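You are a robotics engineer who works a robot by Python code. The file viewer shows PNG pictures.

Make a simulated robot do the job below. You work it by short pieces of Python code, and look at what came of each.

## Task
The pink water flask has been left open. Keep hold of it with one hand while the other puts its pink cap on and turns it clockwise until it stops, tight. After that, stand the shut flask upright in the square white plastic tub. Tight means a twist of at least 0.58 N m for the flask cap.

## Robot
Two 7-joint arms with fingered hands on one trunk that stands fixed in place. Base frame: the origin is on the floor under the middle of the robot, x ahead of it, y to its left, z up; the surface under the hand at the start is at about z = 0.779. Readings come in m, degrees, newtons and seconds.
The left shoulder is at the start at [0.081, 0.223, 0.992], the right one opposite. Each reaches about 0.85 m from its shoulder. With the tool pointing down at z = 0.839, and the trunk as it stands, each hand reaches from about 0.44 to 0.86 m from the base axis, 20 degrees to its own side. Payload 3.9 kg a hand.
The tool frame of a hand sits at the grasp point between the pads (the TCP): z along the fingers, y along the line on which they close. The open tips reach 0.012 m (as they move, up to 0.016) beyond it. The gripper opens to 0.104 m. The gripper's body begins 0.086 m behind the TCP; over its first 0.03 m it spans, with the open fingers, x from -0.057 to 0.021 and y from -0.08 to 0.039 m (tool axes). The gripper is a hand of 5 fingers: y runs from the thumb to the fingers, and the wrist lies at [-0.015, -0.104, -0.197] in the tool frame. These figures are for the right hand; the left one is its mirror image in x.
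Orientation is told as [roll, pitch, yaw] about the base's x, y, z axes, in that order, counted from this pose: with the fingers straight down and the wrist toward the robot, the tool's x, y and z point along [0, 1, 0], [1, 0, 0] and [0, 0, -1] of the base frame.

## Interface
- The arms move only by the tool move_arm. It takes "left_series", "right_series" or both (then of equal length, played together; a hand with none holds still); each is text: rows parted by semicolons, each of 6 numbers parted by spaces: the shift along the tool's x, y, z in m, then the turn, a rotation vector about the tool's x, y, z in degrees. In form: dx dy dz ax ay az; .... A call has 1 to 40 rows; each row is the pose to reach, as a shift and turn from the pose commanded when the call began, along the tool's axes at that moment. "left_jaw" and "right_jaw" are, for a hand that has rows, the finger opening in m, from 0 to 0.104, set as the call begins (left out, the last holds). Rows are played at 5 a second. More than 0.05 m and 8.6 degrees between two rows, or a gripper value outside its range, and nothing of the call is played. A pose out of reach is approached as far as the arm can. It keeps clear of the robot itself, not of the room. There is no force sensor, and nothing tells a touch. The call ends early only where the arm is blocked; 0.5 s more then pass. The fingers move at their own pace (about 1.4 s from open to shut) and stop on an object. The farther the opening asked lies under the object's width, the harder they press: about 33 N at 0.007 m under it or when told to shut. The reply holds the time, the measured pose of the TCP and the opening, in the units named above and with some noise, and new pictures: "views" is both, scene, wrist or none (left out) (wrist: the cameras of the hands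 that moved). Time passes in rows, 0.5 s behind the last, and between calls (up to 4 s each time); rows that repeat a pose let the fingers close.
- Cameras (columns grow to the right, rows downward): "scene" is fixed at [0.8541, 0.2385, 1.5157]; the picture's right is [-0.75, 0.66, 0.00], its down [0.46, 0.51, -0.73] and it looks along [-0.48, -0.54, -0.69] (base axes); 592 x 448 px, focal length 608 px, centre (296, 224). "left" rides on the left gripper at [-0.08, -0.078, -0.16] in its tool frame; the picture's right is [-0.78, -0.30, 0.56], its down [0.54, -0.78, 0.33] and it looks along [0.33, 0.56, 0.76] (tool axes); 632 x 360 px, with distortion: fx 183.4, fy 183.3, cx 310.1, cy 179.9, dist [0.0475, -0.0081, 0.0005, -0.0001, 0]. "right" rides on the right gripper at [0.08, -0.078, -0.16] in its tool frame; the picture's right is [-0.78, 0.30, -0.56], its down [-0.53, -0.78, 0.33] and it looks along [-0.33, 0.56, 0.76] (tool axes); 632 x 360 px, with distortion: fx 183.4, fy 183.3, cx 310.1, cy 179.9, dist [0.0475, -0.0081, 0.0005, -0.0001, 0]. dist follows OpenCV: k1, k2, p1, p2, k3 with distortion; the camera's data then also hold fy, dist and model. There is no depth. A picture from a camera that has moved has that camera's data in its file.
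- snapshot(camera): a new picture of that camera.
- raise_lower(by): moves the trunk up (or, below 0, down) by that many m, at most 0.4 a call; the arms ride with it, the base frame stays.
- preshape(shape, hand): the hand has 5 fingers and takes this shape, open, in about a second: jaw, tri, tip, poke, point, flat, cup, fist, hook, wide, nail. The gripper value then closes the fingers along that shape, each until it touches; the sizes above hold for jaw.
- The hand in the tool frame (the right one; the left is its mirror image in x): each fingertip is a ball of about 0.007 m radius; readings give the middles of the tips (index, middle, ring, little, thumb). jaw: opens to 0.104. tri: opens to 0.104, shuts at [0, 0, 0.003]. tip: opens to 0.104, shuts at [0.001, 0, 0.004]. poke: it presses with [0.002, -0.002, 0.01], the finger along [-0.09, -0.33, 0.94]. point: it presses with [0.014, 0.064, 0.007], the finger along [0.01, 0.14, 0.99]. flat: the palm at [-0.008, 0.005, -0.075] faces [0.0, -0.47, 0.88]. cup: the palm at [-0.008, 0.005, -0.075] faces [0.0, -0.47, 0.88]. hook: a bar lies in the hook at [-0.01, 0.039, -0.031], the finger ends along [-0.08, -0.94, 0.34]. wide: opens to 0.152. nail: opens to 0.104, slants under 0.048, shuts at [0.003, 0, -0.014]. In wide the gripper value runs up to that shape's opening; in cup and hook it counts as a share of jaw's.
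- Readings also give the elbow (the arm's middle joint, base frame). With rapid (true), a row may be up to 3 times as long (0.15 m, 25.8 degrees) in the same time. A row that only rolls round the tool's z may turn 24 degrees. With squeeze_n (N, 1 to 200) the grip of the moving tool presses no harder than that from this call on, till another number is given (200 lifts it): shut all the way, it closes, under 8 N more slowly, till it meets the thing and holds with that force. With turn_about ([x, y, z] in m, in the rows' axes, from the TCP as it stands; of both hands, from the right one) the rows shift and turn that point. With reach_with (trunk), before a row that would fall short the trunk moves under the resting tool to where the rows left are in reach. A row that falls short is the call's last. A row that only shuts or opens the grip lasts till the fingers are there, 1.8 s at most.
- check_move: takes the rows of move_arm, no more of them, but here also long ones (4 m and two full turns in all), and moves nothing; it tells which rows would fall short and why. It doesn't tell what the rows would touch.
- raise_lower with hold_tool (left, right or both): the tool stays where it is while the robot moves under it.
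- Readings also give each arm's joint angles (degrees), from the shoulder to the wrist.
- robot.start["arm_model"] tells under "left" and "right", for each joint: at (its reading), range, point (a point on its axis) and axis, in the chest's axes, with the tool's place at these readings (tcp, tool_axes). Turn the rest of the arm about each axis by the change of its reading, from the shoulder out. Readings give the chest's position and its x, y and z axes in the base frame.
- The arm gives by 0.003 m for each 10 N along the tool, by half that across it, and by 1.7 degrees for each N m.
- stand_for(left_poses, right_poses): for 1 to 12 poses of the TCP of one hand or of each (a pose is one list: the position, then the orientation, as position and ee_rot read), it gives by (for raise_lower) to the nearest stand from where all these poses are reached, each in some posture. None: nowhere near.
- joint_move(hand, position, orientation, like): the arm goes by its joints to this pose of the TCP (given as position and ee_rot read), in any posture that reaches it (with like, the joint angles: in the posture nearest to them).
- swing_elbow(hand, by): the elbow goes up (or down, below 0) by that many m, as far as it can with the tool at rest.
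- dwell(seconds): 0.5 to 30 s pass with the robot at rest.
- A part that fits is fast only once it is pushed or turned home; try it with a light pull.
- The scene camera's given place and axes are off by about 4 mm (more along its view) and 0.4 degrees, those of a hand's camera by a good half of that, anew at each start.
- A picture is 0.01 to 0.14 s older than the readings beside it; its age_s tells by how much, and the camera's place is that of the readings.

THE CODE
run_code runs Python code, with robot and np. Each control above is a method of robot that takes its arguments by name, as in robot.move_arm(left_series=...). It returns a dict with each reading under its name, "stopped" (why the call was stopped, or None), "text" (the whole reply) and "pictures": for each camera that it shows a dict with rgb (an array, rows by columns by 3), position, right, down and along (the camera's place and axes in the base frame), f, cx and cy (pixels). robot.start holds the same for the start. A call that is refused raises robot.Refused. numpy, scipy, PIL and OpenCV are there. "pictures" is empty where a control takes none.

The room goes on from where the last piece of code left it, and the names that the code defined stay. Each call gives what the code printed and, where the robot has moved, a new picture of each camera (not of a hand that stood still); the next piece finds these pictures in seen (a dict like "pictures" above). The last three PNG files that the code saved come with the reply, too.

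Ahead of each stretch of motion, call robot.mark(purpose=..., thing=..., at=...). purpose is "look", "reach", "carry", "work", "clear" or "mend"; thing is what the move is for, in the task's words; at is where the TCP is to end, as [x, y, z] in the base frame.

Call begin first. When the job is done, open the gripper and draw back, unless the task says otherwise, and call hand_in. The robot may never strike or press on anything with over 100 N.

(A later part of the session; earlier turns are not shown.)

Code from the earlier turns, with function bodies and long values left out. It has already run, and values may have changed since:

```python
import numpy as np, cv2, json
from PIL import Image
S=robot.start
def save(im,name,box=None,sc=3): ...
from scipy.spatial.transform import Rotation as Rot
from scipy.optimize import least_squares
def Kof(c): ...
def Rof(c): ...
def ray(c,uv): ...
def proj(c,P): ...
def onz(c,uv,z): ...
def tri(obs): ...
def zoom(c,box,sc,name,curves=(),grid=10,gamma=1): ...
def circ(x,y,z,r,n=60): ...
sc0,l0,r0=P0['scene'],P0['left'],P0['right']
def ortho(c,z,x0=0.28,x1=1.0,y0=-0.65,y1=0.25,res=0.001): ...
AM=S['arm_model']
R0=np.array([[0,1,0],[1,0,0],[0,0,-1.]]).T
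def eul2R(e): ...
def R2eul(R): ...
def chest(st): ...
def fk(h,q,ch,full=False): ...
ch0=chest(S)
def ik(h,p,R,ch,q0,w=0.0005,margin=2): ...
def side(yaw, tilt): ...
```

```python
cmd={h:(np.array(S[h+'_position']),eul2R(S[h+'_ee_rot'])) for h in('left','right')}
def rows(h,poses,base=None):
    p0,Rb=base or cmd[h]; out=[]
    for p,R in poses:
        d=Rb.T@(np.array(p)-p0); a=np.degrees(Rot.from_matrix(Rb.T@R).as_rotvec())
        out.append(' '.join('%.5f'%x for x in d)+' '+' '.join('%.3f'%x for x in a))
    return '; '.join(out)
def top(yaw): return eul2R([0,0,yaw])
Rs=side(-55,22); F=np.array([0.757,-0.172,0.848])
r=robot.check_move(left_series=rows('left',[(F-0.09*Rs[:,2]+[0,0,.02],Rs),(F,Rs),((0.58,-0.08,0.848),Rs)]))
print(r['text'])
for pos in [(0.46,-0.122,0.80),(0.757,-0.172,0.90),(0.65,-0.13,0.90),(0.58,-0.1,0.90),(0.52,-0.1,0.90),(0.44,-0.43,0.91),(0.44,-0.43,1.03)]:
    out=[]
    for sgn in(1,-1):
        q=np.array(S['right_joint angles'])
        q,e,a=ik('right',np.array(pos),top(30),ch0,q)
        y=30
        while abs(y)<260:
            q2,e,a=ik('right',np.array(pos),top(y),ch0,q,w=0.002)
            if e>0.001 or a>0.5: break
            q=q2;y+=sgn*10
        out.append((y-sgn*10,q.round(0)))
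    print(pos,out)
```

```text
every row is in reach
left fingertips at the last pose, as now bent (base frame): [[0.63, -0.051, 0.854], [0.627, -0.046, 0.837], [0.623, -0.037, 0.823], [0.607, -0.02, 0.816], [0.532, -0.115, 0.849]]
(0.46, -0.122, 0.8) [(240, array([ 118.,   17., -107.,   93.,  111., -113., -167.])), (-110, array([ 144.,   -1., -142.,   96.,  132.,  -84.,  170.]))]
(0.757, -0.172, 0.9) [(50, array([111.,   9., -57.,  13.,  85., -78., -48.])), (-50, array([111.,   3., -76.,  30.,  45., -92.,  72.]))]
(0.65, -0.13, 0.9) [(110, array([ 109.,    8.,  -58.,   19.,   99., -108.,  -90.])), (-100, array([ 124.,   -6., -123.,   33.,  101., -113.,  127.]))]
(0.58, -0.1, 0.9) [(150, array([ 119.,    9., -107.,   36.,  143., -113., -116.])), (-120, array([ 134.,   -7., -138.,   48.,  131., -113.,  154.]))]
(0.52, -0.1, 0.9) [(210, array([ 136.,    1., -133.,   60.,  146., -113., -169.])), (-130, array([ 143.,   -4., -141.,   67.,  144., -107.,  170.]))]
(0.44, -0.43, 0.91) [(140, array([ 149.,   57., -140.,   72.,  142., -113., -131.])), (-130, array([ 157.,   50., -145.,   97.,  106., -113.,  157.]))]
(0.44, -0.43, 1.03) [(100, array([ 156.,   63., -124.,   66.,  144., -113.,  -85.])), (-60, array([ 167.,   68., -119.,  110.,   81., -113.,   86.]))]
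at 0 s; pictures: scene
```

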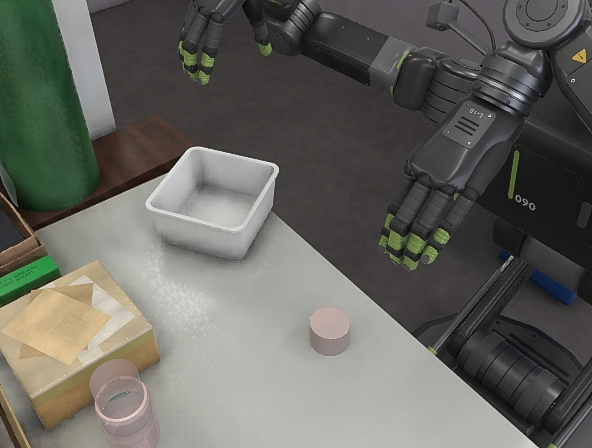

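```python
from scipy.spatial.transform import Slerp
from scipy.interpolate import CubicSpline
# ring & mouth fits
def fitcirc(obs,x0,fixz=None):
    def f(v):
        x,y,z,r=v if fixz is None else (v[0],v[1],fixz,v[2])
        res=[]
        for c,pts in obs:
            uv=proj(c,circ(x,y,z,r,720))
            for p in pts:
                d=np.linalg.norm(uv-p,axis=1);i=d.argmin(); t=uv[(i+1)%720]-uv[i-1]; t/=np.linalg.norm(t)
                e=p-uv[i]; res.append(t[0]*e[1]-t[1]*e[0])
        return np.array(res)
    s=least_squares(f,x0,x_scale=0.001,diff_step=1e-5); return s.x.round(4),np.sqrt(np.mean(s.fun**2)).round(2)
capS=np.array([(309.3,321),(312,313.3),(318,307.8),(328,305.3),(338,307.5),(346,314),(349.8,323),(347,331.5),(340,336.8),(330,338.7),(320,336.5),(312,330)])
capSb=np.array([(309.2,341),(312.5,348.5),(320,353.5),(330,355),(339,353.2),(346,348.3),(349.2,341)])
print(fitcirc([(sc0,capSb)],[.46,-.125,.029],.779))
for z in(.815,.818,.821): print(z,fitcirc([(sc0,capS)],[.46,-.125,.029],z))
ringS=np.array([(94.4,403),(97,411.5),(104,418.6),(115,421.5),(127,419.5),(138,412.5),(144.8,402.5),(146.7,392),(143.5,383),(136,377),(126,375.3),(114,378.5),(104,385),(97,394)])
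mouthS=np.array([(89.2,384),(91,375),(97,367),(107,360.7),(119,358.2),(129,360.5),(135.5,366),(138.6,374),(91,392)])
for z in(.876,.88,.884): print('ring',z,fitcirc([(sc0,ringS)],[.755,-.175,.029],z))
for z in(.915,.919,.923): print('mouth',z,fitcirc([(sc0,mouthS)],[.755,-.175,.026],z))
def path(keys,n,ease=True):
    ts=np.array([k[0] for k in keys],float); P=np.array([k[1] for k in keys],float)
    cs=CubicSpline(ts,P,bc_type='natural') if len(keys)>2 else (lambda t:P[0]+(P[1]-P[0])*t)
    sl=Slerp(ts,Rot.from_matrix(np.array([k[2] for k in keys])))
    out=[]
    for i in range(1,n+1):
        t=i/n
        if ease: t=0.5*t+0.5*(3*t*t-2*t**3)
        out.append((np.array(cs(t)),sl(min(t,1)).as_matrix()))
    return out
def steps(h,ps):
    p,R=cmd[h]; m=[0,0]
    for q,Q in ps:
        m=[max(m[0],np.linalg.norm(q-p)),max(m[1],np.degrees(Rot.from_matrix(R.T@Q).magnitude()))];p,R=q,Q
    return np.round(m,3)
def sim(h,ps,q,ch,every=1):
    for i,(p,R) in enumerate(ps):
        q,e,a=ik(h,p,R,ch,q,w=0.002,margin=0)
        if i%every==0 or i==len(ps)-1: print(i,p.round(3),q.round(0),round(e,4),round(a,1),'elbow',fk(h,q,ch,True)[2][3].round(3))
    return q
Rs=side(-58,15); zh=np.array([np.cos(np.radians(-58)),np.sin(np.radians(-58)),0])
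F=np.array([0.757,-0.172,0.836]); G=F+0.008*zh
pre=G-0.085*zh+[0,0,0.02]
pl=path([(0,*cmd['left']),(1,pre,Rs)],16)
q=sim('left',pl+[(G,Rs)],S['left_joint angles'],ch0,3)
q=sim('left',path([(0,G,Rs),(1,(0.56,-0.1,0.836),Rs)],6),q,ch0,2)
```

```text
(array([ 0.4635, -0.1283,  0.0299]), np.float64(0.24))
0.815 (array([ 0.4623, -0.1303,  0.0292]), np.float64(0.27))
0.818 (array([ 0.464 , -0.1288,  0.0291]), np.float64(0.27))
0.821 (array([ 0.4656, -0.1272,  0.029 ]), np.float64(0.27))
ring 0.876 (array([ 0.7564, -0.1808,  0.03  ]), np.float64(0.27))
ring 0.88 (array([ 0.757 , -0.1781,  0.0298]), np.float64(0.27))
ring 0.884 (array([ 0.7576, -0.1755,  0.0297]), np.float64(0.27))
mouth 0.915 (array([ 0.7562, -0.182 ,  0.0274]), np.float64(0.15))
mouth 0.919 (array([ 0.7569, -0.1792,  0.0272]), np.float64(0.15))
mouth 0.923 (array([ 0.7575, -0.1764,  0.027 ]), np.float64(0.15))
0 [ 0.446 -0.016  1.07 ] [ 129.   13.  -64.  100.   81. -113.   85.] 0.0 0.0 elbow [0.37  0.278 1.136]
3 [ 0.493 -0.031  1.033] [ 121.   16.  -66.  105.   70. -103.   93.] 0.0 0.0 elbow [0.384 0.299 1.092]
6 [ 0.554 -0.052  0.984] [110.  20. -69. 107.  54. -89. 105.] 0.0 0.0 elbow [0.393 0.316 1.028]
9 [ 0.619 -0.074  0.933] [ 96.  20. -72. 103.  33. -73. 118.] 0.0 0.0 elbow [0.393 0.316 0.955]
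12 [ 0.677 -0.093  0.887] [ 84.  16. -71.  93.  13. -59. 133.] 0.0 0.0 elbow [0.384 0.294 0.889]
15 [ 0.716 -0.107  0.856] [ 77.  10. -68.  81.  -3. -48. 145.] 0.0 0.0 elbow [0.372 0.261 0.848]
16 [ 0.761 -0.179  0.836] [ 80.  -7. -69.  53.  -9. -37. 149.] 0.0 0.0 elbow [0.378 0.166 0.867]
0 [ 0.737 -0.169  0.836] [ 78.  -2. -69.  63.  -9. -43. 148.] 0.0 0.0 elbow [0.376 0.19  0.853]
2 [ 0.661 -0.139  0.836] [ 72.   8. -70.  89. -11. -56. 148.] 0.0 0.0 elbow [0.359 0.248 0.821]
4 [ 0.584 -0.109  0.836] [ 66.  15. -72. 108. -13. -68. 147.] 0.0 0.0 elbow [0.337 0.288 0.798]
5 [ 0.56  -0.1    0.836] [ 64.  17. -72. 114. -15. -71. 147.] 0.0 0.0 elbow [0.329 0.299 0.792]
at 0 s; pictures: none, as the robot has not moved
```

```python
def ik_el(h,p,R,ch,q0,ze):
    rg=np.array(AM[h]['range']); lo,hi=rg[:,0],rg[:,1]
    q0=np.clip(np.array(q0,float),lo+.01,hi-.01)
    def f(q):
        pp,RR,pts=fk(h,q,ch,True)
        return np.r_[(pp-p)*10,Rot.from_matrix(RR@R.T).as_rotvec()*2,(pts[3][2]-ze)*1.0]
    s=least_squares(f,q0,bounds=(lo,hi),x_scale=30,max_nfev=80)
    r=s.fun; return s.x,np.linalg.norm(r[:3])/10,np.degrees(np.linalg.norm(r[3:6])/2)
for yaw,tilt in[(-45,15),(-58,15),(-58,20),(-68,18),(-75,18)]:
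  for pos in[(0.761,-0.179,0.836),(0.716,-0.107,0.856),(0.56,-0.1,0.836)]:
    for ze in(0.88,0.93):
        q,e,a=ik_el('left',np.array(pos),side(yaw,tilt),ch0,[80,5,-69,70,-9,-47,149],ze)
        pts=fk('left',q,ch0,True)[2]
        print(yaw,tilt,pos,q.round(0),round(e,4),round(a,1),pts[3].round(3),pts[5].round(3))
```

```text
-45 15 (0.761, -0.179, 0.836) [ 82. -13. -74.  48. -14. -52. 161.] 0.0 0.0 [0.375 0.132 0.88 ] [ 0.55  -0.115  0.873]
-45 15 (0.761, -0.179, 0.836) [ 91. -12. -92.  48.  -1. -53. 172.] 0.0001 0.1 [0.388 0.137 0.919] [ 0.55  -0.115  0.873]
-45 15 (0.716, -0.107, 0.856) [ 84.   6. -80.  79.  -7. -65. 161.] 0.0 0.0 [0.388 0.236 0.88 ] [ 0.505 -0.043  0.893]
-45 15 (0.716, -0.107, 0.856) [ 93.   6. -93.  79.   0. -66. 172.] 0.0 0.0 [0.401 0.24  0.927] [ 0.505 -0.043  0.893]
-45 15 (0.56, -0.1, 0.836) [ 84.  11. -94. 111.  -9. -93. 172.] 0.0 0.0 [0.386 0.264 0.88 ] [ 0.349 -0.036  0.873]
-45 15 (0.56, -0.1, 0.836) [ 85.  11. -94. 111.  -8. -94. 172.] 0.0004 0.2 [0.387 0.264 0.884] [ 0.349 -0.036  0.874]
-58 15 (0.761, -0.179, 0.836) [ 83.  -6. -75.  53.  -7. -37. 154.] 0.0 0.0 [0.384 0.17  0.88 ] [ 0.569 -0.069  0.873]
-58 15 (0.761, -0.179, 0.836) [ 93.  -5. -95.  53.   0. -38. 172.] 0.0 0.0 [0.398 0.175 0.928] [ 0.569 -0.069  0.873]
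-58 15 (0.716, -0.107, 0.856) [ 83.  12. -78.  81.  -2. -48. 155.] 0.0 0.0 [0.385 0.271 0.88 ] [0.524 0.003 0.893]
-58 15 (0.716, -0.107, 0.856) [ 93.  13. -92.  81.   0. -49. 169.] 0.0 0.0 [0.398 0.276 0.93 ] [0.524 0.003 0.893]
-58 15 (0.56, -0.1, 0.836) [ 84.  19. -92. 114.  -9. -75. 168.] 0.0 0.0 [0.375 0.312 0.88 ] [0.368 0.01  0.873]
-58 15 (0.56, -0.1, 0.836) [ 88.  19. -96. 114.  -7. -76. 172.] 0.0003 0.2 [0.383 0.311 0.902] [0.369 0.01  0.873]
-58 20 (0.761, -0.179, 0.836) [ 83.  -7. -70.  53.  -1. -40. 142.] 0.0 0.0 [0.383 0.164 0.88 ] [ 0.572 -0.073  0.889]
-58 20 (0.761, -0.179, 0.836) [ 93.  -5. -92.  53.   8. -39. 160.] 0.0 0.0 [0.398 0.173 0.93 ] [ 0.572 -0.073  0.889]
-58 20 (0.716, -0.107, 0.856) [ 83.  11. -75.  81.   4. -51. 145.] 0.0 0.0 [0.386 0.266 0.88 ] [ 0.527 -0.001  0.909]
-58 20 (0.716, -0.107, 0.856) [ 93.  12. -89.  81.   7. -50. 158.] 0.0 0.0 [0.399 0.273 0.93 ] [ 0.527 -0.001  0.909]
-58 20 (0.56, -0.1, 0.836) [ 84.  19. -89. 114.  -3. -77. 161.] 0.0 0.0 [0.376 0.309 0.88 ] [0.371 0.006 0.889]
-58 20 (0.56, -0.1, 0.836) [ 94.  18. -99. 114.   0. -77. 171.] 0.0 0.0 [0.392 0.306 0.93 ] [0.371 0.006 0.889]
-68 18 (0.761, -0.179, 0.836) [ 83.  -4. -70.  51.   9. -26. 131.] 0.0 0.0 [0.386 0.182 0.88 ] [ 0.592 -0.04   0.883]
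-68 18 (0.761, -0.179, 0.836) [ 94.  -2. -93.  51.   9. -25. 158.] 0.0 0.0 [0.401 0.19  0.93 ] [ 0.592 -0.04   0.883]
-68 18 (0.716, -0.107, 0.856) [ 83.  14. -74.  79.  11. -37. 138.] 0.0 0.0 [0.382 0.285 0.88 ] [0.547 0.032 0.903]
-68 18 (0.716, -0.107, 0.856) [ 93.  16. -89.  79.   8. -35. 156.] 0.0 0.0 [0.395 0.293 0.93 ] [0.547 0.032 0.903]
-68 18 (0.56, -0.1, 0.836) [ 83.  25. -88. 114.  -3. -61. 158.] 0.0 0.0 [0.365 0.341 0.88 ] [0.391 0.039 0.883]
-68 18 (0.56, -0.1, 0.836) [ 93.  24. -99. 114.  -3. -61. 170.] 0.0 0.0 [0.381 0.338 0.93 ] [0.391 0.039 0.883]
-75 18 (0.761, -0.179, 0.836) [ 83.  -4. -66.  47.  30. -19. 107.] 0.0 0.0 [0.386 0.183 0.88 ] [ 0.61  -0.02   0.883]
-75 18 (0.761, -0.179, 0.836) [ 93.  -2. -92.  47.  19. -14. 146.] 0.0 0.0 [0.401 0.194 0.93 ] [ 0.61  -0.02   0.883]
-75 18 (0.716, -0.107, 0.856) [ 83.  15. -72.  76.  23. -28. 124.] 0.0 0.0 [0.381 0.291 0.88 ] [0.565 0.052 0.903]
-75 18 (0.716, -0.107, 0.856) [ 93.  17. -89.  76.  15. -24. 147.] 0.0 0.0 [0.393 0.3   0.93 ] [0.565 0.052 0.903]
-75 18 (0.56, -0.1, 0.836) [ 82.  28. -86. 112.   0. -49. 154.] 0.0 0.0 [0.358 0.357 0.88 ] [0.409 0.059 0.883]
-75 18 (0.56, -0.1, 0.836) [ 93.  27. -98. 112.  -3. -50. 167.] 0.0 0.0 [0.374 0.356 0.93 ] [0.409 0.059 0.883]
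at 0 s; pictures: none, as the robot has not moved
```

```python
YAW=-62;TILT=20
Rs=side(YAW,TILT); zh=np.array([np.cos(np.radians(YAW)),np.sin(np.radians(YAW)),0])
F=np.array([0.757,-0.172,0.834]); G=F+0.008*zh
C=np.array([0.461,-0.122,0.803])
pl=path([(0,*cmd['left']),(1,G-0.115*zh+[0,0,0.07],Rs)],18)
pr=path([(0,*cmd['right']),(0.55,(0.44,-0.22,1.0),top(60)),(1,C+[0,0,0.075],top(110))],18)
print(steps('left',pl),steps('right',pr))
r=robot.check_move(left_series=rows('left',pl),right_series=rows('right',pr)); print(r['text'])
last=None
def show(r):
    for h in('left','right'):
        p=np.array(r[h+'_position']);R=eul2R(r[h+'_ee_rot'])
        print(h,p,r[h+'_ee_rot'],'w',r[h+'_grip_width'],'dp mm',((p-cmd[h][0])*1000).round(1),'drot',np.degrees(Rot.from_matrix(R@cmd[h][1].T).as_rotvec()).round(2),'\n   q',r[h+'_joint angles'],'el',r[h+'_elbow'])
    print('t',r['time_s'],'stopped',r['stopped'],'chest',r['chest position'])
def move(pl=None,pr=None,**kw):
    global last
    if pl: kw['left_series']=rows('left',pl)
    if pr: kw['right_series']=rows('right',pr)
    r=robot.move_arm(**kw); last=r
    if pl: cmd['left']=(np.array(pl[-1][0],float),pl[-1][1])
    if pr: cmd['right']=(np.array(pr[-1][0],float),pr[-1][1])
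    show(r)
    if r['stopped'] or 'short' in r['text']: print(r['text'])
    return r
if 'every row is in reach' in r['text'] and steps('left',pl)[1]<8.6 and steps('right',pr)[1]<24:
    robot.mark(purpose='reach',thing='pink cap',at=C.tolist())
    r=robot.preshape(shape='tri',hand='right'); print(r['right_fingertips'])
    robot.mark(purpose='reach',thing='pink water flask (left hand) and its pink cap (right hand)',at=G.round(3).tolist())
    try:
        r=move(pl,pr)
    except robot.Refused as e: print(e)
```

```text
[0.023 5.187] [0.025 7.596]
every row is in reach
left fingertips at the last pose, as now bent (base frame): [[0.76, -0.055, 0.91], [0.758, -0.05, 0.893], [0.755, -0.041, 0.879], [0.741, -0.022, 0.871], [0.655, -0.107, 0.905]]
right fingertips at the last pose, as now bent (base frame): [[0.435, -0.069, 0.877], [0.45, -0.062, 0.876], [0.466, -0.056, 0.88], [0.481, -0.053, 0.899], [0.48, -0.177, 0.878]]
[[0.0085, 0.0578, 0.0019], [-0.0084, 0.0582, 0.0044], [-0.0263, -0.008, -0.0509], [-0.0368, -0.0088, -0.0556], [-0.0006, -0.0592, 0.0026]]
left [ 0.7075 -0.0762  0.9058] [-70.1, 0.1, 28.0] w 0.1038 dp mm [0.7 1.3 1.8] drot [-0.14  0.04  0.  ] 
   q [86.4, 18.0, -70.7, 89.2, 14.8, -51.2, 136.3] el [0.3849, 0.305, 0.9038]
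right [ 0.463  -0.1212  0.8787] [-0.1, -0.2, 109.9] w 0.1021 dp mm [2.  0.8 0.7] drot [ 0.22 -0.03 -0.1 ] 
   q [90.4, 40.3, -54.4, 100.3, 112.8, -93.5, -46.8] el [0.3382, -0.4259, 0.9385]
t 5.8 stopped None chest [0.0464, -0.0016, 1.001]
at 6 s; pictures: scene, right, left
```

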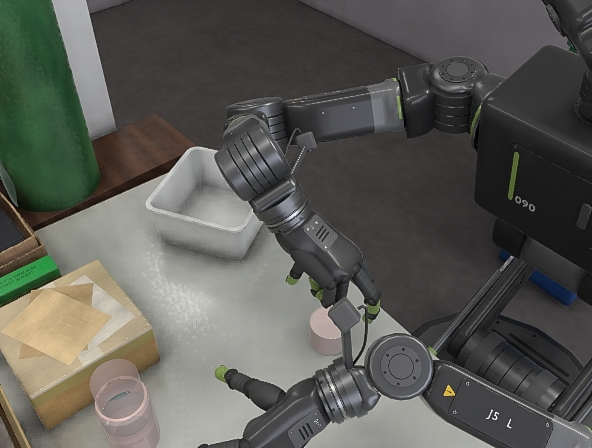

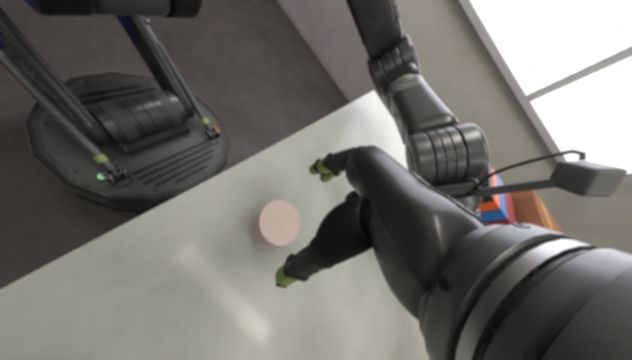

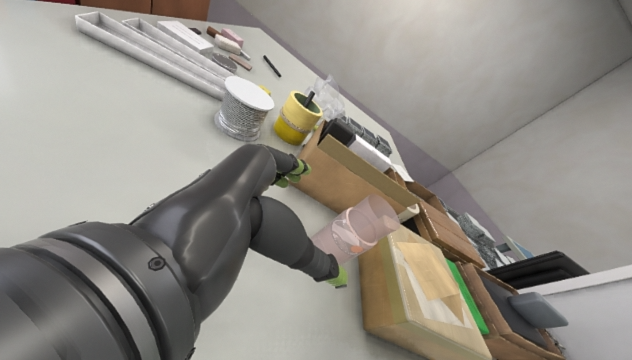

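```python
sc1,l1,r1=seen['scene'],seen['left'],seen['right']
a=zoom(sc0,(135,90,400,365),3,None); b=zoom(sc1,(135,90,400,365),3,None)
Image.fromarray(np.hstack([a,b])).save('a.png')
zoom(l1,(295,175,420,300),8,'b.png',[(circ(.757,-.172,.881,.0298),(255,0,0)),(circ(.757,-.172,.92,.027),(0,255,0)),(circ(.757,-.172,.779,.0298),(0,0,255))])
zoom(r1,(235,145,345,295),7,'c.png',[(circ(.461,-.122,.818,.0292),(255,0,0))])
# tub corners (rim)
for nm,s,rr in[('A',(239,228),(223,184)),('B',(147,204),(295,187)),('D',(277,167),(219,274))]:
    print(nm,tri([(sc0,s),(r0,rr)]))
print(tri([(sc0,(239,228)),(r0,(223,184)),(l0,(564.5,121))]))
```

```text
A (array([ 0.46666135, -0.31974621,  0.86572864]), [array([4.2, 1.1]), array([ 3.7, -0.7])])
B (array([ 0.54764023, -0.45866286,  0.86993699]), [array([2.2, 1.4]), array([ 1.6, -0.3])])
D (array([ 0.32517652, -0.39774759,  0.8660881 ]), [array([3.1, 0.5]), array([ 3.6, -1.6])])
(array([ 0.46683345, -0.31943473,  0.86545762]), [array([4.3, 1.3]), array([ 3.5, -0.8]), array([ 0.8, -0.3])])
at 6 s; pictures: a.png, b.png, c.png
```

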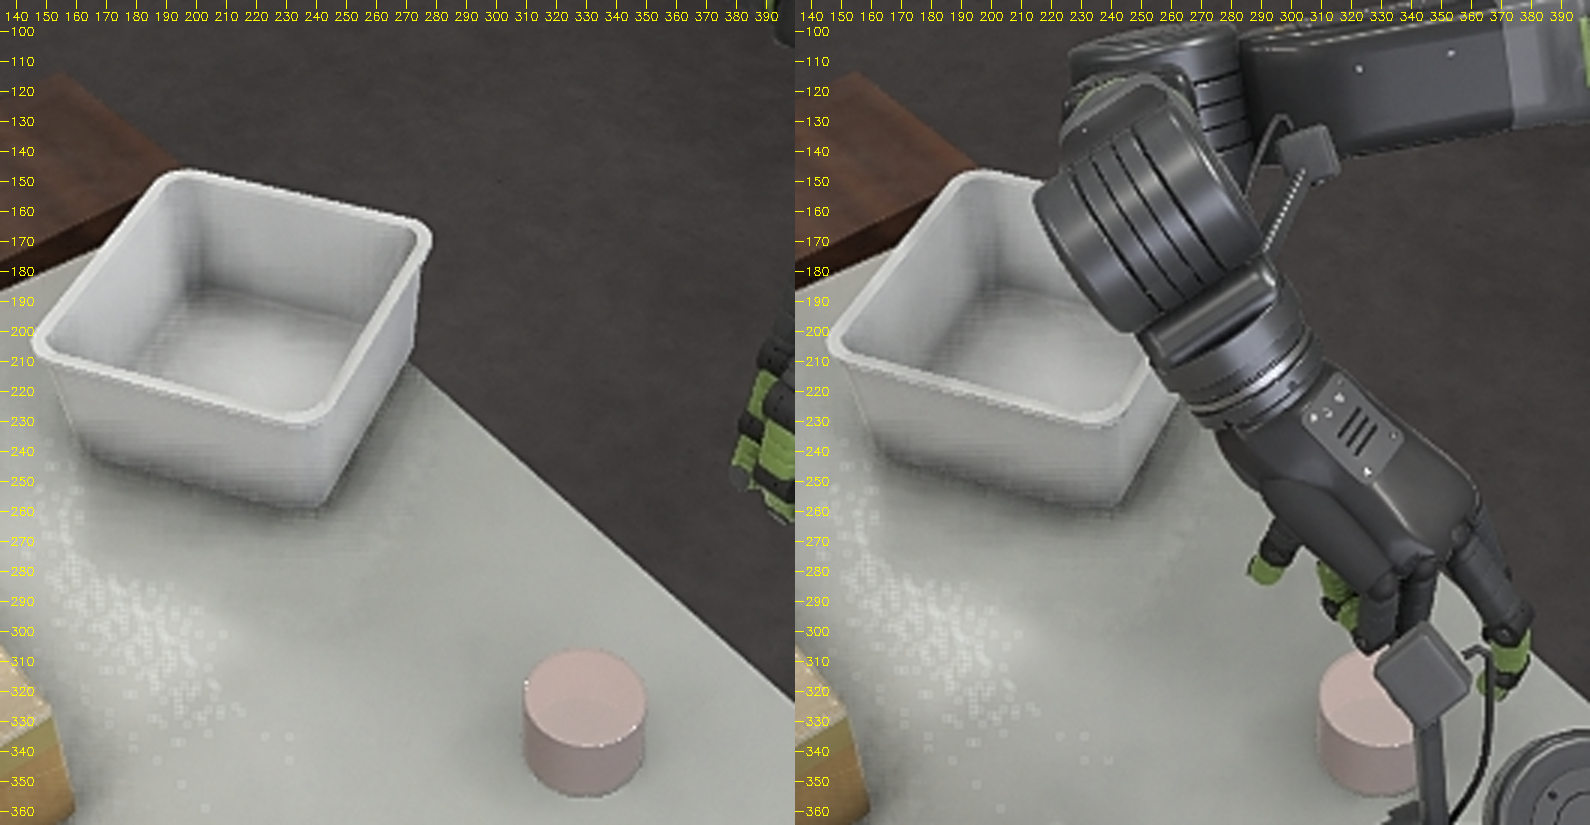

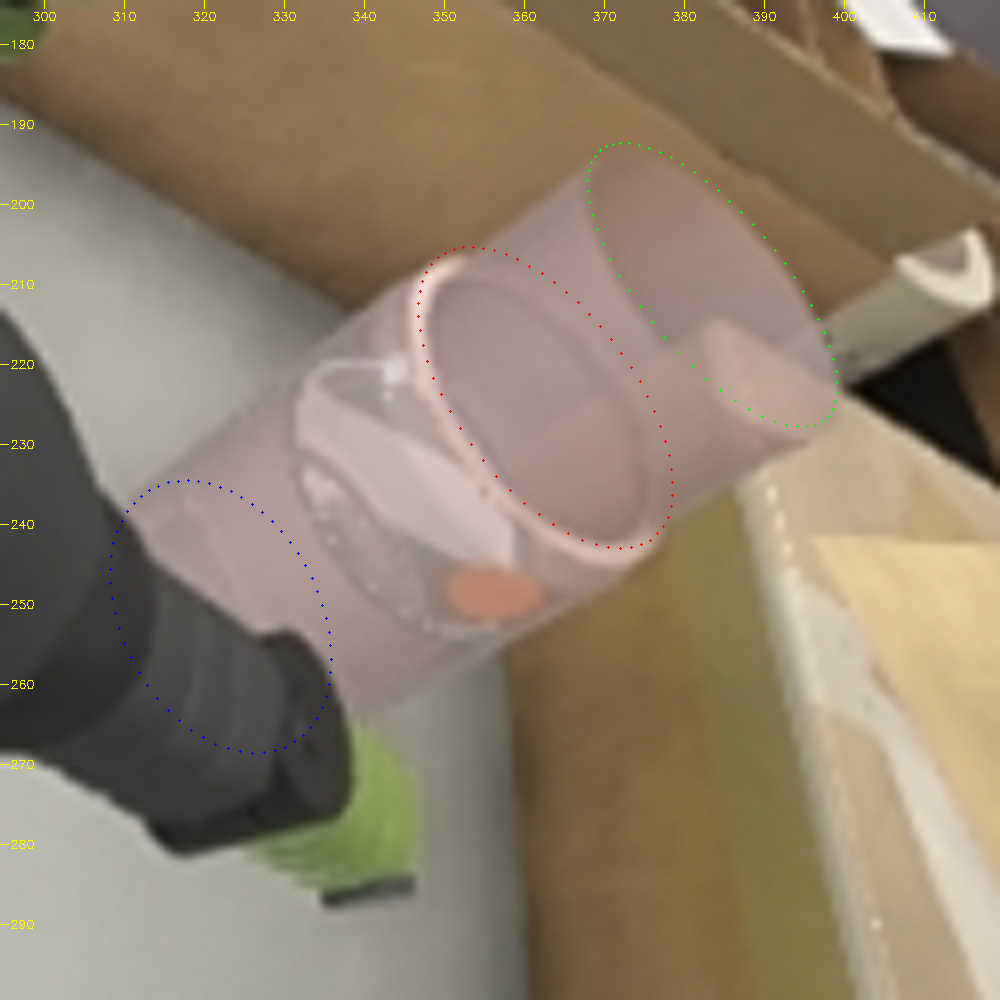

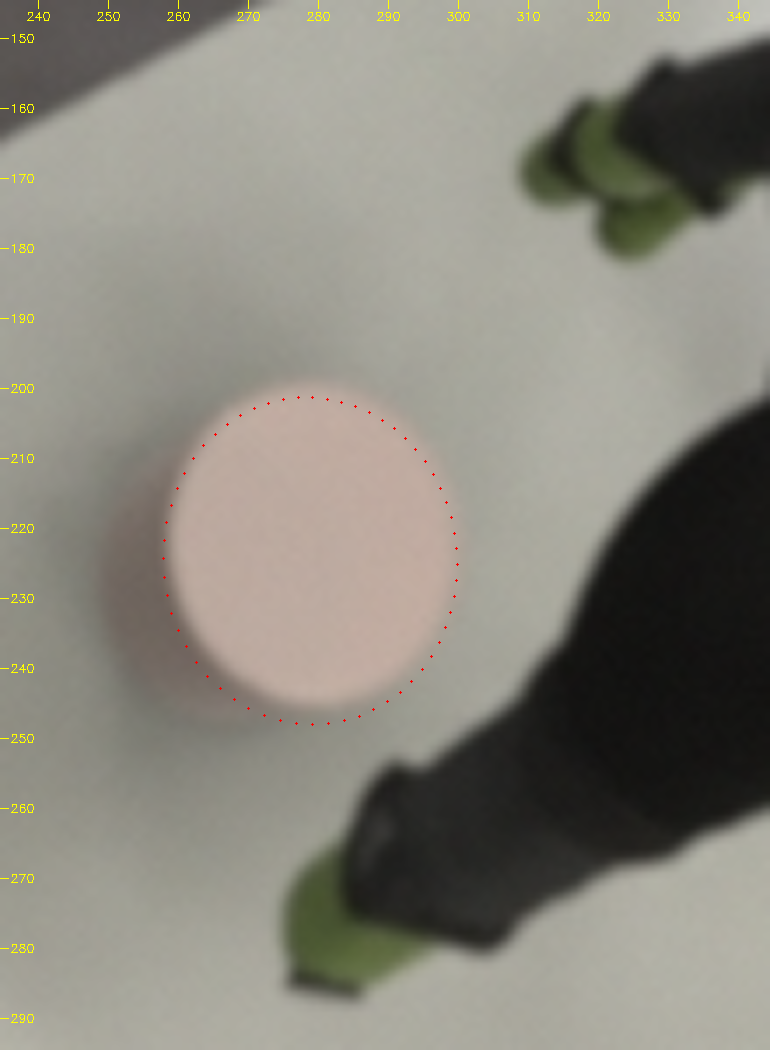

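```python
st1=last
def edge_pts(c,cen,chan,rmin,rmax,angs,sign=-1):
    im=cv2.GaussianBlur(chan.astype('f'),(0,0),0.6); out=[]
    for a in np.radians(angs):
        rr=np.arange(rmin,rmax,0.1); u=cen[0]+rr*np.cos(a); v=cen[1]+rr*np.sin(a)
        s=cv2.remap(im,u[None].astype('f'),v[None].astype('f'),cv2.INTER_CUBIC)[0]
        g=sign*np.gradient(cv2.GaussianBlur(s[None],(0,0),5)[0]); i=g.argmax(); out.append((u[i],v[i]))
    return np.array(out)
def pink(c): 
    x=c['rgb'].astype('f'); return x[...,0]-x[...,1]
capR1=np.vstack([edge_pts(r1,(279.5,222),pink(r1),15,30,np.arange(-110,70,15)),edge_pts(r1,(279.5,222),r1['rgb'][...,0],15,27,np.arange(90,200,15))])
for z in(.815,.818,.821): print(z,fitcirc([(r1,capR1)],[.46,-.125,.029],z))
capL0=np.array([(408.3,202),(410,195),(416,190.3),(426,188.6),(436,191.3),(442.5,197),(445.4,204),(443,212),(436,216.8),(427,218.3),(417,215.7),(411,210)])
print(fitcirc([(l0,capL0)],[.46,-.125,.029],.818))
capR0=edge_pts(r0,(110.3,135.2),pink(r0),8,32,np.arange(-190,-10,15))
print(fitcirc([(r0,capR0)],[.46,-.125,.029],.818))
ch1=chest(st1)
for h in('left','right'):
    print(fk(h,st1[h+'_joint angles'],ch1)[0],st1[h+'_position'])
for ze in(0.95,1.0,1.03,1.06):
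    for pos in[(0.461,-0.122,0.878),(0.461,-0.122,0.803)]:
        q,e,a=ik_el('right',np.array(pos),top(110),ch1,st1['right_joint angles'],ze); print(ze,pos,q.round(0),round(e,4),fk('right',q,ch1,True)[2][3].round(3))
q,e,a=ik_el('right',np.array((0.461,-0.122,0.878)),top(110),ch1,st1['right_joint angles'],1.04)
q=sim('right',path([(0,(0.461,-0.122,0.878),top(110)),(1,C,top(110))],3),q,ch1)
q=sim('right',path([(0,C,top(110)),(1,(0.54,-0.11,0.96),top(130))],5),q,ch1)
q=sim('right',path([(0,(0.54,-0.11,0.91),top(130)),(.5,(0.54,-0.11,0.91),top(10)),(1,(0.54,-0.11,0.91),top(-110))],24,False),q,ch1,2)
q=sim('left',path([(0,*cmd['left']),(1,G,Rs)],5),st1['left_joint angles'],ch1)
q=sim('left',path([(0,G,Rs),(1,(0.54,-0.11,0.834),Rs)],5),q,ch1)
```

```text
0.815 (array([ 0.4602, -0.118 ,  0.0294]), np.float64(0.23))
0.818 (array([ 0.4595, -0.1194,  0.029 ]), np.float64(0.23))
0.821 (array([ 0.4589, -0.1208,  0.0286]), np.float64(0.23))
(array([ 0.4598, -0.1213,  0.03  ]), np.float64(0.29))
(array([ 0.4598, -0.119 ,  0.0293]), np.float64(0.28))
[ 0.70537046 -0.07633798  0.90601492] [0.7075, -0.0762, 0.9058]
[ 0.46006373 -0.11993867  0.87991123] [0.463, -0.1212, 0.8787]
0.95 (0.461, -0.122, 0.878) [ 93.  42. -58. 100. 115. -91. -48.] 0.0 [ 0.336 -0.428  0.95 ]
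0.95 (0.461, -0.122, 0.803) [ 93.  46. -73. 102. 114. -79. -56.] 0.0 [ 0.321 -0.446  0.95 ]
1.0 (0.461, -0.122, 0.878) [105.  46. -76. 100. 123. -82. -53.] 0.0 [ 0.326 -0.443  1.   ]
1.0 (0.461, -0.122, 0.803) [107.  47. -91. 102. 123. -70. -61.] 0.0 [ 0.32 -0.45  1.  ]
1.03 (0.461, -0.122, 0.878) [113.  46. -87. 100. 128. -77. -57.] 0.0 [ 0.32  -0.446  1.03 ]
1.03 (0.461, -0.122, 0.803) [ 115.   47. -102.  102.  129.  -65.  -65.] 0.0 [ 0.319 -0.448  1.03 ]
1.06 (0.461, -0.122, 0.878) [122.  46. -98. 100. 134. -72. -61.] 0.0 [ 0.315 -0.445  1.06 ]
1.06 (0.461, -0.122, 0.803) [ 122.   45. -113.  102.  136.  -61.  -70.] 0.0 [ 0.318 -0.441  1.06 ]
0 [ 0.461 -0.122  0.856] [114.  47. -92. 101. 129. -73. -59.] 0.0 0.0 elbow [ 0.319 -0.448  1.031]
1 [ 0.461 -0.122  0.825] [111.  47. -93. 102. 126. -70. -61.] 0.0 0.0 elbow [ 0.319 -0.45   1.018]
2 [ 0.461 -0.122  0.803] [109.  47. -94. 102. 125. -68. -62.] 0.0 0.0 elbow [ 0.32  -0.45   1.009]
0 [ 0.473 -0.12   0.827] [111.  45. -93.  98. 128. -73. -65.] 0.0 0.0 elbow [ 0.329 -0.439  1.018]
1 [ 0.491 -0.117  0.862] [113.  40. -91.  90. 131. -81. -69.] 0.0 0.0 elbow [ 0.343 -0.42   1.031]
2 [ 0.51  -0.115  0.901] [116.  35. -89.  80. 134. -89. -74.] 0.0 0.0 elbow [ 0.357 -0.395  1.048]
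3 [ 0.528 -0.112  0.936] [118.  30. -88.  70. 136. -97. -79.] 0.0 0.0 elbow [ 0.369 -0.367  1.064]
4 [ 0.54 -0.11  0.96] [ 120.   25.  -87.   62.  136. -103.  -82.] 0.0 0.0 elbow [ 0.377 -0.344  1.075]
0 [ 0.54 -0.11  0.91] [116.  31. -89.  71. 134. -91. -75.] 0.0 0.0 elbow [ 0.368 -0.374  1.052]
2 [ 0.54 -0.11  0.91] [119.  38. -91.  82. 130. -77. -56.] 0.0 0.0 elbow [ 0.347 -0.406  1.057]
4 [ 0.54 -0.11  0.91] [122.  43. -95.  92. 123. -65. -34.] 0.0 0.0 elbow [ 0.326 -0.43   1.068]
6 [ 0.54 -0.11  0.91] [ 128.   45. -101.  101.  111.  -56.   -7.] 0.0 0.0 elbow [ 0.309 -0.442  1.086]
8 [ 0.54 -0.11  0.91] [ 134.   45. -107.  108.   97.  -54.   24.] 0.0 0.0 elbow [ 0.3   -0.44   1.108]
10 [ 0.54 -0.11  0.91] [ 138.   41. -110.  112.   85.  -60.   54.] 0.0 0.0 elbow [ 0.302 -0.425  1.129]
12 [ 0.54 -0.11  0.91] [ 141.   36. -112.  113.   80.  -69.   79.] 0.0 0.0 elbow [ 0.311 -0.398  1.15 ]
14 [ 0.54 -0.11  0.91] [ 142.   28. -114.  110.   83.  -80.   99.] 0.0 0.0 elbow [ 0.323 -0.363  1.167]
16 [ 0.54 -0.11  0.91] [ 143.   21. -115.  104.   89.  -89.  115.] 0.0 0.0 elbow [ 0.334 -0.325  1.177]
18 [ 0.54 -0.11  0.91] [ 142.   15. -116.   96.   96.  -98.  129.] 0.0 0.0 elbow [ 0.345 -0.292  1.178]
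20 [ 0.54 -0.11  0.91] [ 140.   10. -118.   86.  105. -105.  142.] 0.0 0.0 elbow [ 0.355 -0.264  1.172]
22 [ 0.54 -0.11  0.91] [ 137.    7. -120.   76.  113. -111.  155.] 0.0 0.0 elbow [ 0.364 -0.243  1.161]
23 [ 0.54 -0.11  0.91] [ 136.    5. -120.   71.  118. -114.  161.] 0.0 0.0 elbow [ 0.368 -0.235  1.154]
0 [ 0.715 -0.093  0.893] [ 86.  15. -71.  85.  13. -49. 137.] 0.0 0.0 elbow [0.39  0.288 0.894]
1 [ 0.727 -0.116  0.878] [ 85.  10. -72.  78.  10. -47. 138.] 0.0 0.0 elbow [0.393 0.262 0.889]
2 [ 0.74  -0.141  0.86 ] [ 85.   5. -73.  70.   8. -43. 139.] 0.0 0.0 elbow [0.394 0.231 0.885]
3 [ 0.753 -0.164  0.845] [ 84.  -1. -73.  61.   6. -39. 140.] 0.0 0.0 elbow [0.393 0.2   0.884]
4 [ 0.761 -0.179  0.834] [ 84.  -5. -73.  54.   4. -36. 140.] 0.0 0.0 elbow [0.39  0.177 0.885]
0 [ 0.727 -0.169  0.834] [ 82.   1. -73.  67.   2. -44. 142.] 0.0 0.0 elbow [0.387 0.208 0.869]
1 [ 0.678 -0.153  0.834] [ 78.   7. -73.  83.  -0. -53. 143.] 0.0 0.0 elbow [0.379 0.243 0.85 ]
2 [ 0.623 -0.136  0.834] [ 75.  12. -74.  98.  -3. -62. 144.] 0.0 0.0 elbow [0.367 0.272 0.834]
3 [ 0.574 -0.12   0.834] [ 72.  16. -75. 110.  -5. -69. 145.] 0.0 0.0 elbow [0.356 0.292 0.822]
4 [ 0.54  -0.11   0.834] [ 70.  17. -76. 117.  -7. -74. 145.] 0.0 0.0 elbow [0.347 0.303 0.813]
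at 6 s; pictures: none, as the robot has not moved
```

```python
q,e,a=ik_el('left',cmd['left'][0],Rs,ch1,st1['left_joint angles'],0.975);print(q.round(0),e)
q=sim('left',path([(0,*cmd['left']),(1,G,Rs)],5),q,ch1,4)
q=sim('left',path([(0,G,Rs),(1,(0.54,-0.11,0.834),Rs)],5),q,ch1,2)
robot.mark(purpose='reach',thing='pink cap',at=[0.46,-0.12,0.804])
r=robot.swing_elbow(hand='right',by=0.09); show(r)
robot.mark(purpose='reach',thing='pink water flask',at=G.round(3).tolist())
r=robot.swing_elbow(hand='left',by=0.07); show(r)
def avg(n=8,cam='scene'):
    rs=[robot.snapshot(camera=cam) for i in range(n)]
    o={}
    for h in('left','right'):
        P=np.array([r[h+'_position'] for r in rs]); Rr=Rot.from_matrix(np.array([eul2R(r[h+'_ee_rot']) for r in rs])).mean().as_matrix()
        o[h]=(P.mean(0),Rr)
        print(h,P.mean(0).round(4),'sd',(P.std(0)*1000).round(2),'dp',((P.mean(0)-cmd[h][0])*1000).round(1),'drot',np.degrees(Rot.from_matrix(Rr@cmd[h][1].T).as_rotvec()).round(2),'w',np.mean([r[h+'_grip_width'] for r in rs]).round(4))
    return o,rs
s=robot.snapshot(camera='left'); print(s.keys())
```

```text
[102.  20. -92.  89.  16. -47. 157.] 1.5535624927719992e-12
0 [ 0.715 -0.093  0.893] [101.  17. -92.  85.  15. -46. 157.] 0.0 0.0 elbow [0.402 0.299 0.968]
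4 [ 0.761 -0.179  0.834] [ 94.  -4. -93.  54.   9. -35. 159.] 0.0 0.0 elbow [0.404 0.183 0.932]
0 [ 0.727 -0.169  0.834] [ 94.   2. -93.  67.   7. -43. 161.] 0.0 0.0 elbow [0.405 0.216 0.929]
2 [ 0.623 -0.136  0.834] [ 92.  14. -94.  98.   2. -62. 165.] 0.0 0.0 elbow [0.398 0.282 0.917]
4 [ 0.54  -0.11   0.834] [ 89.  19. -96. 117.  -2. -76. 166.] 0.0 0.0 elbow [0.388 0.31  0.906]
left [ 0.7054 -0.0768  0.9047] [-70.1, 0.1, 28.0] w 0.1038 dp mm [-1.4  0.7  0.7] drot [-0.14  0.04  0.  ] 
   q [86.7, 18.1, -70.6, 89.5, 15.0, -51.5, 136.3] el [0.3843, 0.3098, 0.8986]
right [ 0.4626 -0.1216  0.8791] [-0.1, -0.1, 109.9] w 0.1021 dp mm [1.6 0.4 1.1] drot [ 0.13 -0.06 -0.1 ] 
   q [112.8, 46.4, -85.2, 100.4, 127.7, -77.8, -55.8] el [0.3172, -0.4457, 1.0256]
t 7.2 stopped None chest [0.0463, -0.0008, 0.9991]
left [ 0.7066 -0.0768  0.9031] [-70.0, 0.2, 28.1] w 0.1038 dp mm [-0.2  0.7 -0.9] drot [-0.09  0.18  0.1 ] 
   q [100.2, 20.3, -90.2, 89.1, 16.2, -47.2, 155.0] el [0.3927, 0.317, 0.9695]
right [ 0.463  -0.1214  0.8785] [0.0, -0.2, 109.9] w 0.1021 dp mm [2.  0.6 0.5] drot [ 0.19  0.07 -0.1 ] 
   q [112.2, 46.3, -85.3, 100.2, 127.5, -77.6, -56.1] el [0.3193, -0.4444, 1.0265]
t 8.5 stopped None chest [0.0442, -0.0005, 1.0016]
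dict_keys(['stopped', 'text', 'taken', 'pictures'])
at 8 s; pictures: scene
```

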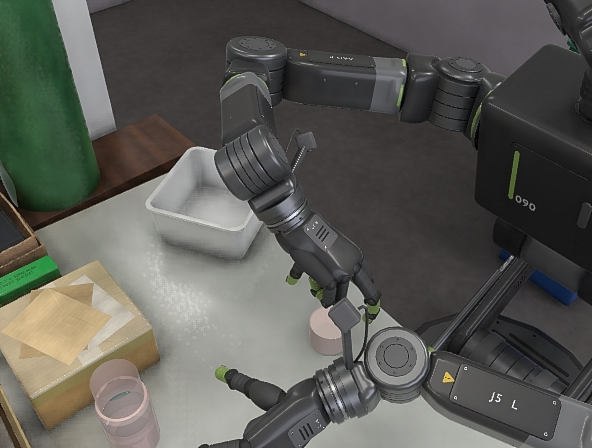

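```python
F=np.array([0.7565,-0.1715,0.833]); G=F+0.008*zh
C=np.array([0.4597,-0.120,0.804])-np.array([0.0018,0.0005,0.0006])
pl=path([(0,*cmd['left']),(0.5,G-0.062*zh+[0,0,0.02],Rs),(1,G,Rs)],9)
pr=path([(0,*cmd['right']),(1,C,top(110))],9)
robot.mark(purpose='reach',thing='pink water flask (left hand) and its pink cap (right hand)',at=G.round(3).tolist())
r=move(pl,pr,right_jaw=0.085,left_jaw=0.1)
print(r['left_fingertips'],r['right_fingertips'])
for i in range(3):
    s=robot.snapshot(camera='left')['pictures']['left']; print(s['position'],s['along'])
```

```text
left [ 0.7589 -0.1802  0.8333] [-70.0, 0.1, 28.0] w 0.0991 dp mm [-1.4 -1.6  0.3] drot [-0.05  0.09 -0.  ] 
   q [88.8, -3.2, -82.1, 55.1, 6.5, -36.4, 148.9] el [0.395, 0.1858, 0.9073]
right [ 0.4571 -0.121   0.8051] [-0.1, -0.2, 109.9] w 0.0838 dp mm [-0.8 -0.5  1.7] drot [ 0.22 -0.03 -0.1 ] 
   q [105.4, 47.5, -89.0, 103.2, 122.1, -70.6, -59.2] el [0.3173, -0.4497, 0.9953]
t 10.7 stopped None chest [0.0461, -0.002, 1.0016]
[[-0.0061, 0.0573, 0.0031], [0.0112, 0.0566, 0.0043], [0.0274, 0.0586, 0.0005], [0.0428, 0.0564, -0.0174], [0.0007, -0.0579, 0.0014]] [[0.0093, 0.0502, 0.0036], [-0.0083, 0.0503, 0.003], [-0.0255, -0.0071, -0.0551], [-0.036, -0.0084, -0.062], [-0.0001, -0.0504, 0.003]]
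[ 0.6326 -0.1073  0.9626] [ 0.772  -0.2693 -0.5757]
[ 0.6326 -0.1073  0.9626] [ 0.772  -0.2693 -0.5757]
[ 0.6326 -0.1073  0.9626] [ 0.772  -0.2693 -0.5757]
at 11 s; pictures: scene, right, left
```

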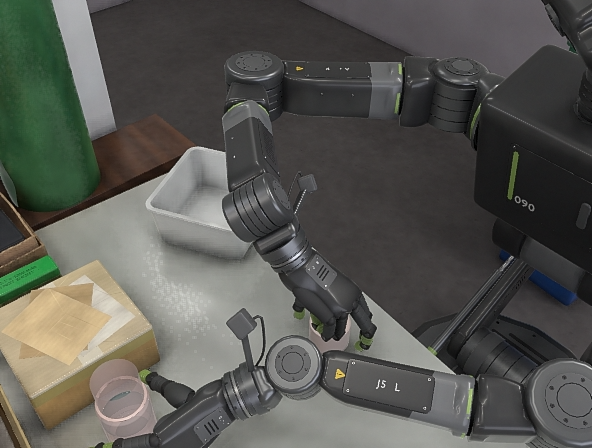

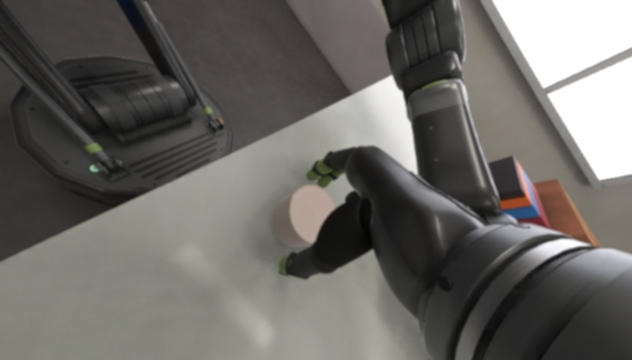

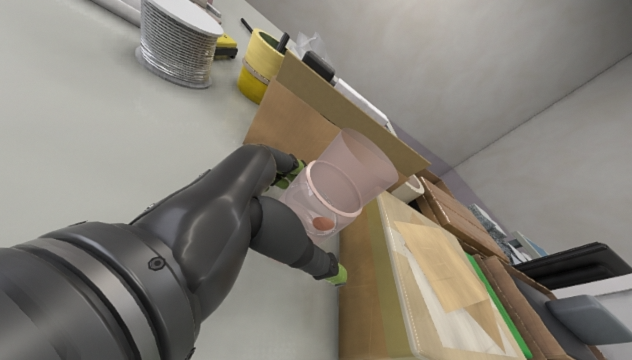

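```python
sc2,l2,r2=seen['scene'],seen['left'],seen['right']; st2=last
zoom(l2,(265,115,410,295),6,'b.png',[(circ(.7565,-.1715,.880,.0298),(255,0,0)),(circ(.7565,-.1715,.92,.027),(0,255,0)),(circ(.7565,-.1715,.779,.0298),(0,0,255))])
zoom(r2,(255,145,365,295),7,'c.png',[(circ(.4597,-.120,.818,.0292),(255,0,0)),(circ(.4597,-.120,.779,.0295),(0,0,255))])
zoom(sc2,(70,280,400,448),4,'a.png')
def tips(st,h): return np.array(st[h+'_position'])+np.array(st[h+'_fingertips'])@eul2R(st[h+'_ee_rot']).T
print(tips(st2,'left').round(4)); print(proj(l2,tips(st2,'left')).round(1)); print(proj(r2,tips(st2,'right')).round(1))
```

```text
[[ 0.8118 -0.1577  0.8379]
 [ 0.809  -0.1538  0.8212]
 [ 0.8064 -0.1449  0.8073]
 [ 0.7941 -0.1264  0.7989]
 [ 0.7083 -0.2083  0.8323]]
[[305.8 170.6]
 [295.9 179. ]
 [284.1 183.6]
 [265.4 187. ]
 [336.  273.8]]
[[311.5 173. ]
 [323.  180.6]
 [363.7 222.5]
 [379.  228.6]
 [287.3 264. ]]
at 11 s; pictures: b.png, c.png, a.png
```

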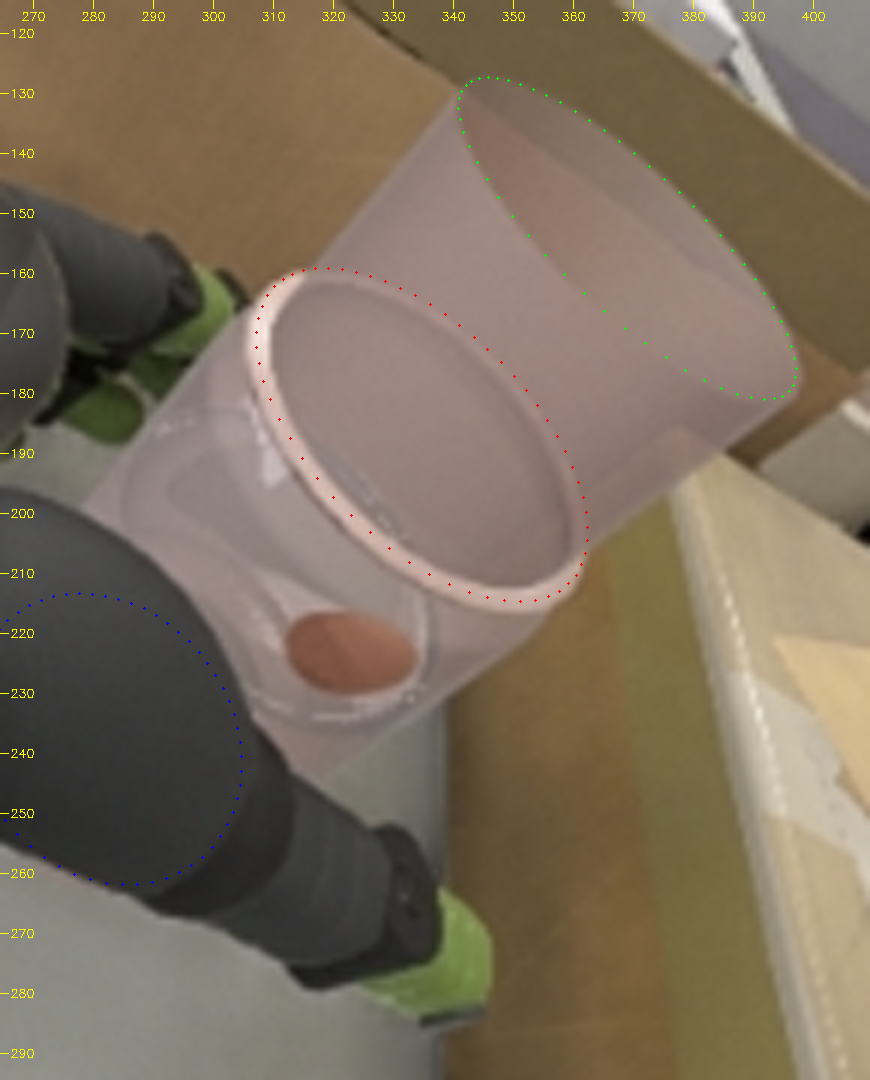

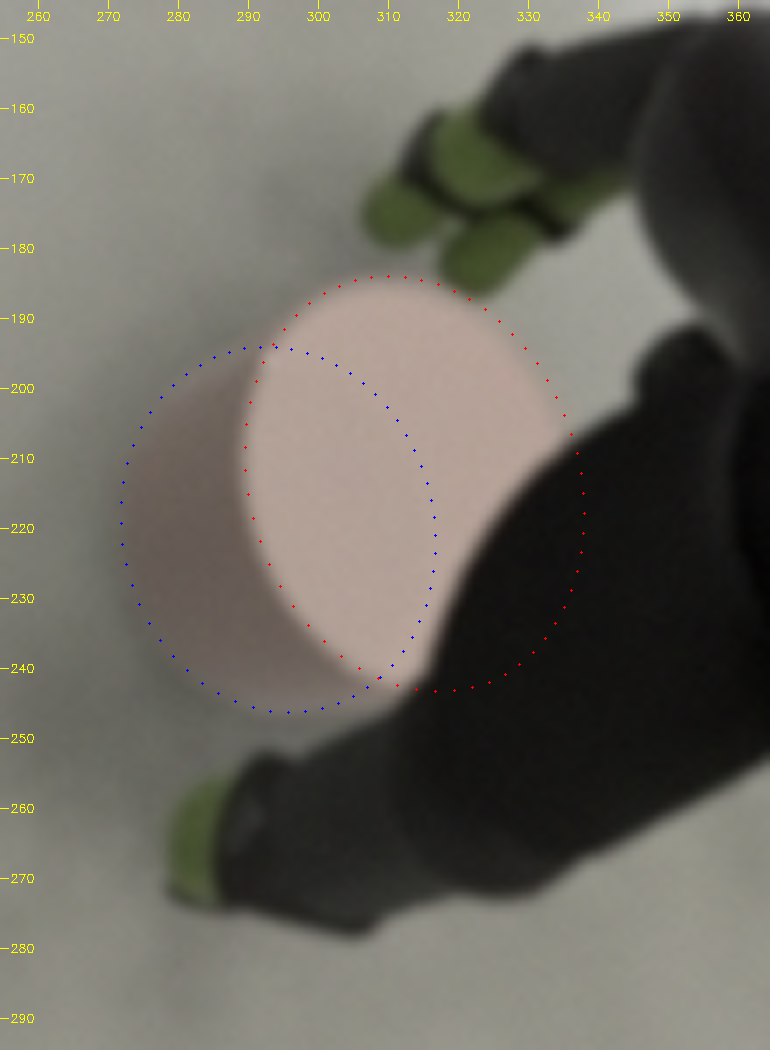

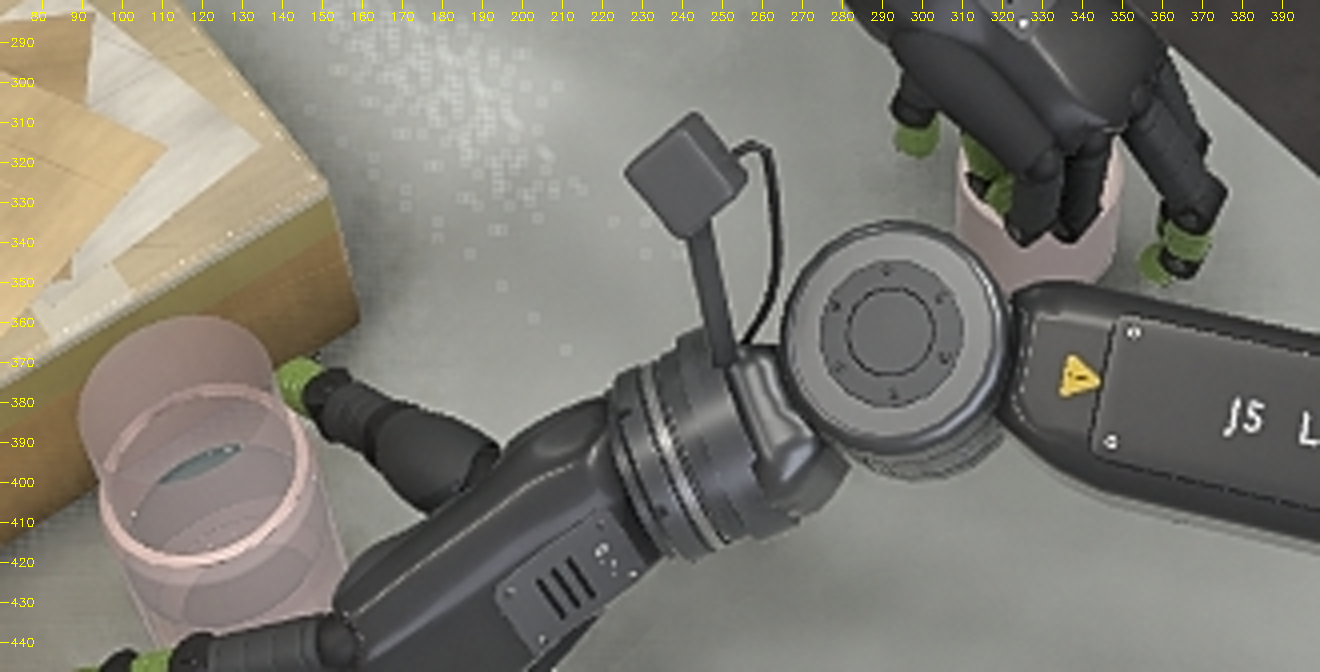

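```python
robot.mark(purpose='reach',thing='pink water flask (left hand) and its pink cap (right hand)',at=G.round(3).tolist())
r=move([(cmd['left'][0]+0.0014*Rs[:,1],Rs)]*7,[(cmd['right'][0]+[0.0017,0.0008,-0.0012],top(110))]*7,left_jaw=0.0,right_jaw=0.0,views='both')
print(r['left_fingertips'],r['right_fingertips'])
l3,r3,sc3=r['pictures']['left'],r['pictures']['right'],r['pictures']['scene']; st3=r
zoom(l3,(265,115,410,295),6,'b.png',[(circ(.7565,-.1715,.880,.0298),(255,0,0)),(circ(.7565,-.1715,.92,.027),(0,255,0)),(circ(.7565,-.1715,.779,.0298),(0,0,255))])
zoom(r3,(255,145,365,295),7,'c.png',[(circ(.4597,-.120,.818,.0292),(255,0,0)),(circ(.4597,-.120,.779,.0295),(0,0,255))])
zoom(sc3,(70,280,400,448),4,'a.png')
```

```text
left [ 0.7599 -0.1796  0.8339] [-70.0, 0.0, 28.0] w 0.0549 dp mm [-1.6 -1.7  0.9] drot [ 0.  0. -0.] 
   q [88.9, -3.3, -82.1, 54.5, 6.5, -36.0, 148.8] el [0.3964, 0.1822, 0.9063]
right [ 0.4596 -0.1194  0.8043] [-0.1, -0.3, 109.8] w 0.0438 dp mm [0.  0.3 2.1] drot [ 0.32  0.01 -0.2 ] 
   q [105.3, 47.2, -88.9, 102.7, 122.0, -70.6, -59.5] el [0.3222, -0.4503, 0.9933]
t 12.8 stopped None chest [0.0463, -0.0019, 1.0016]
[[-0.0062, 0.0309, 0.0042], [0.0115, 0.0332, 0.0032], [0.0271, 0.0352, -0.0004], [0.0415, 0.0546, -0.0176], [0.0006, -0.0379, 0.0031]] [[0.0092, 0.031, 0.0044], [-0.0091, 0.032, 0.0036], [-0.0248, -0.0067, -0.0604], [-0.0354, -0.0066, -0.0658], [-0.0001, -0.0338, 0.0032]]
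at 13 s; pictures: scene, right, left, b.png, c.png, a.png
```

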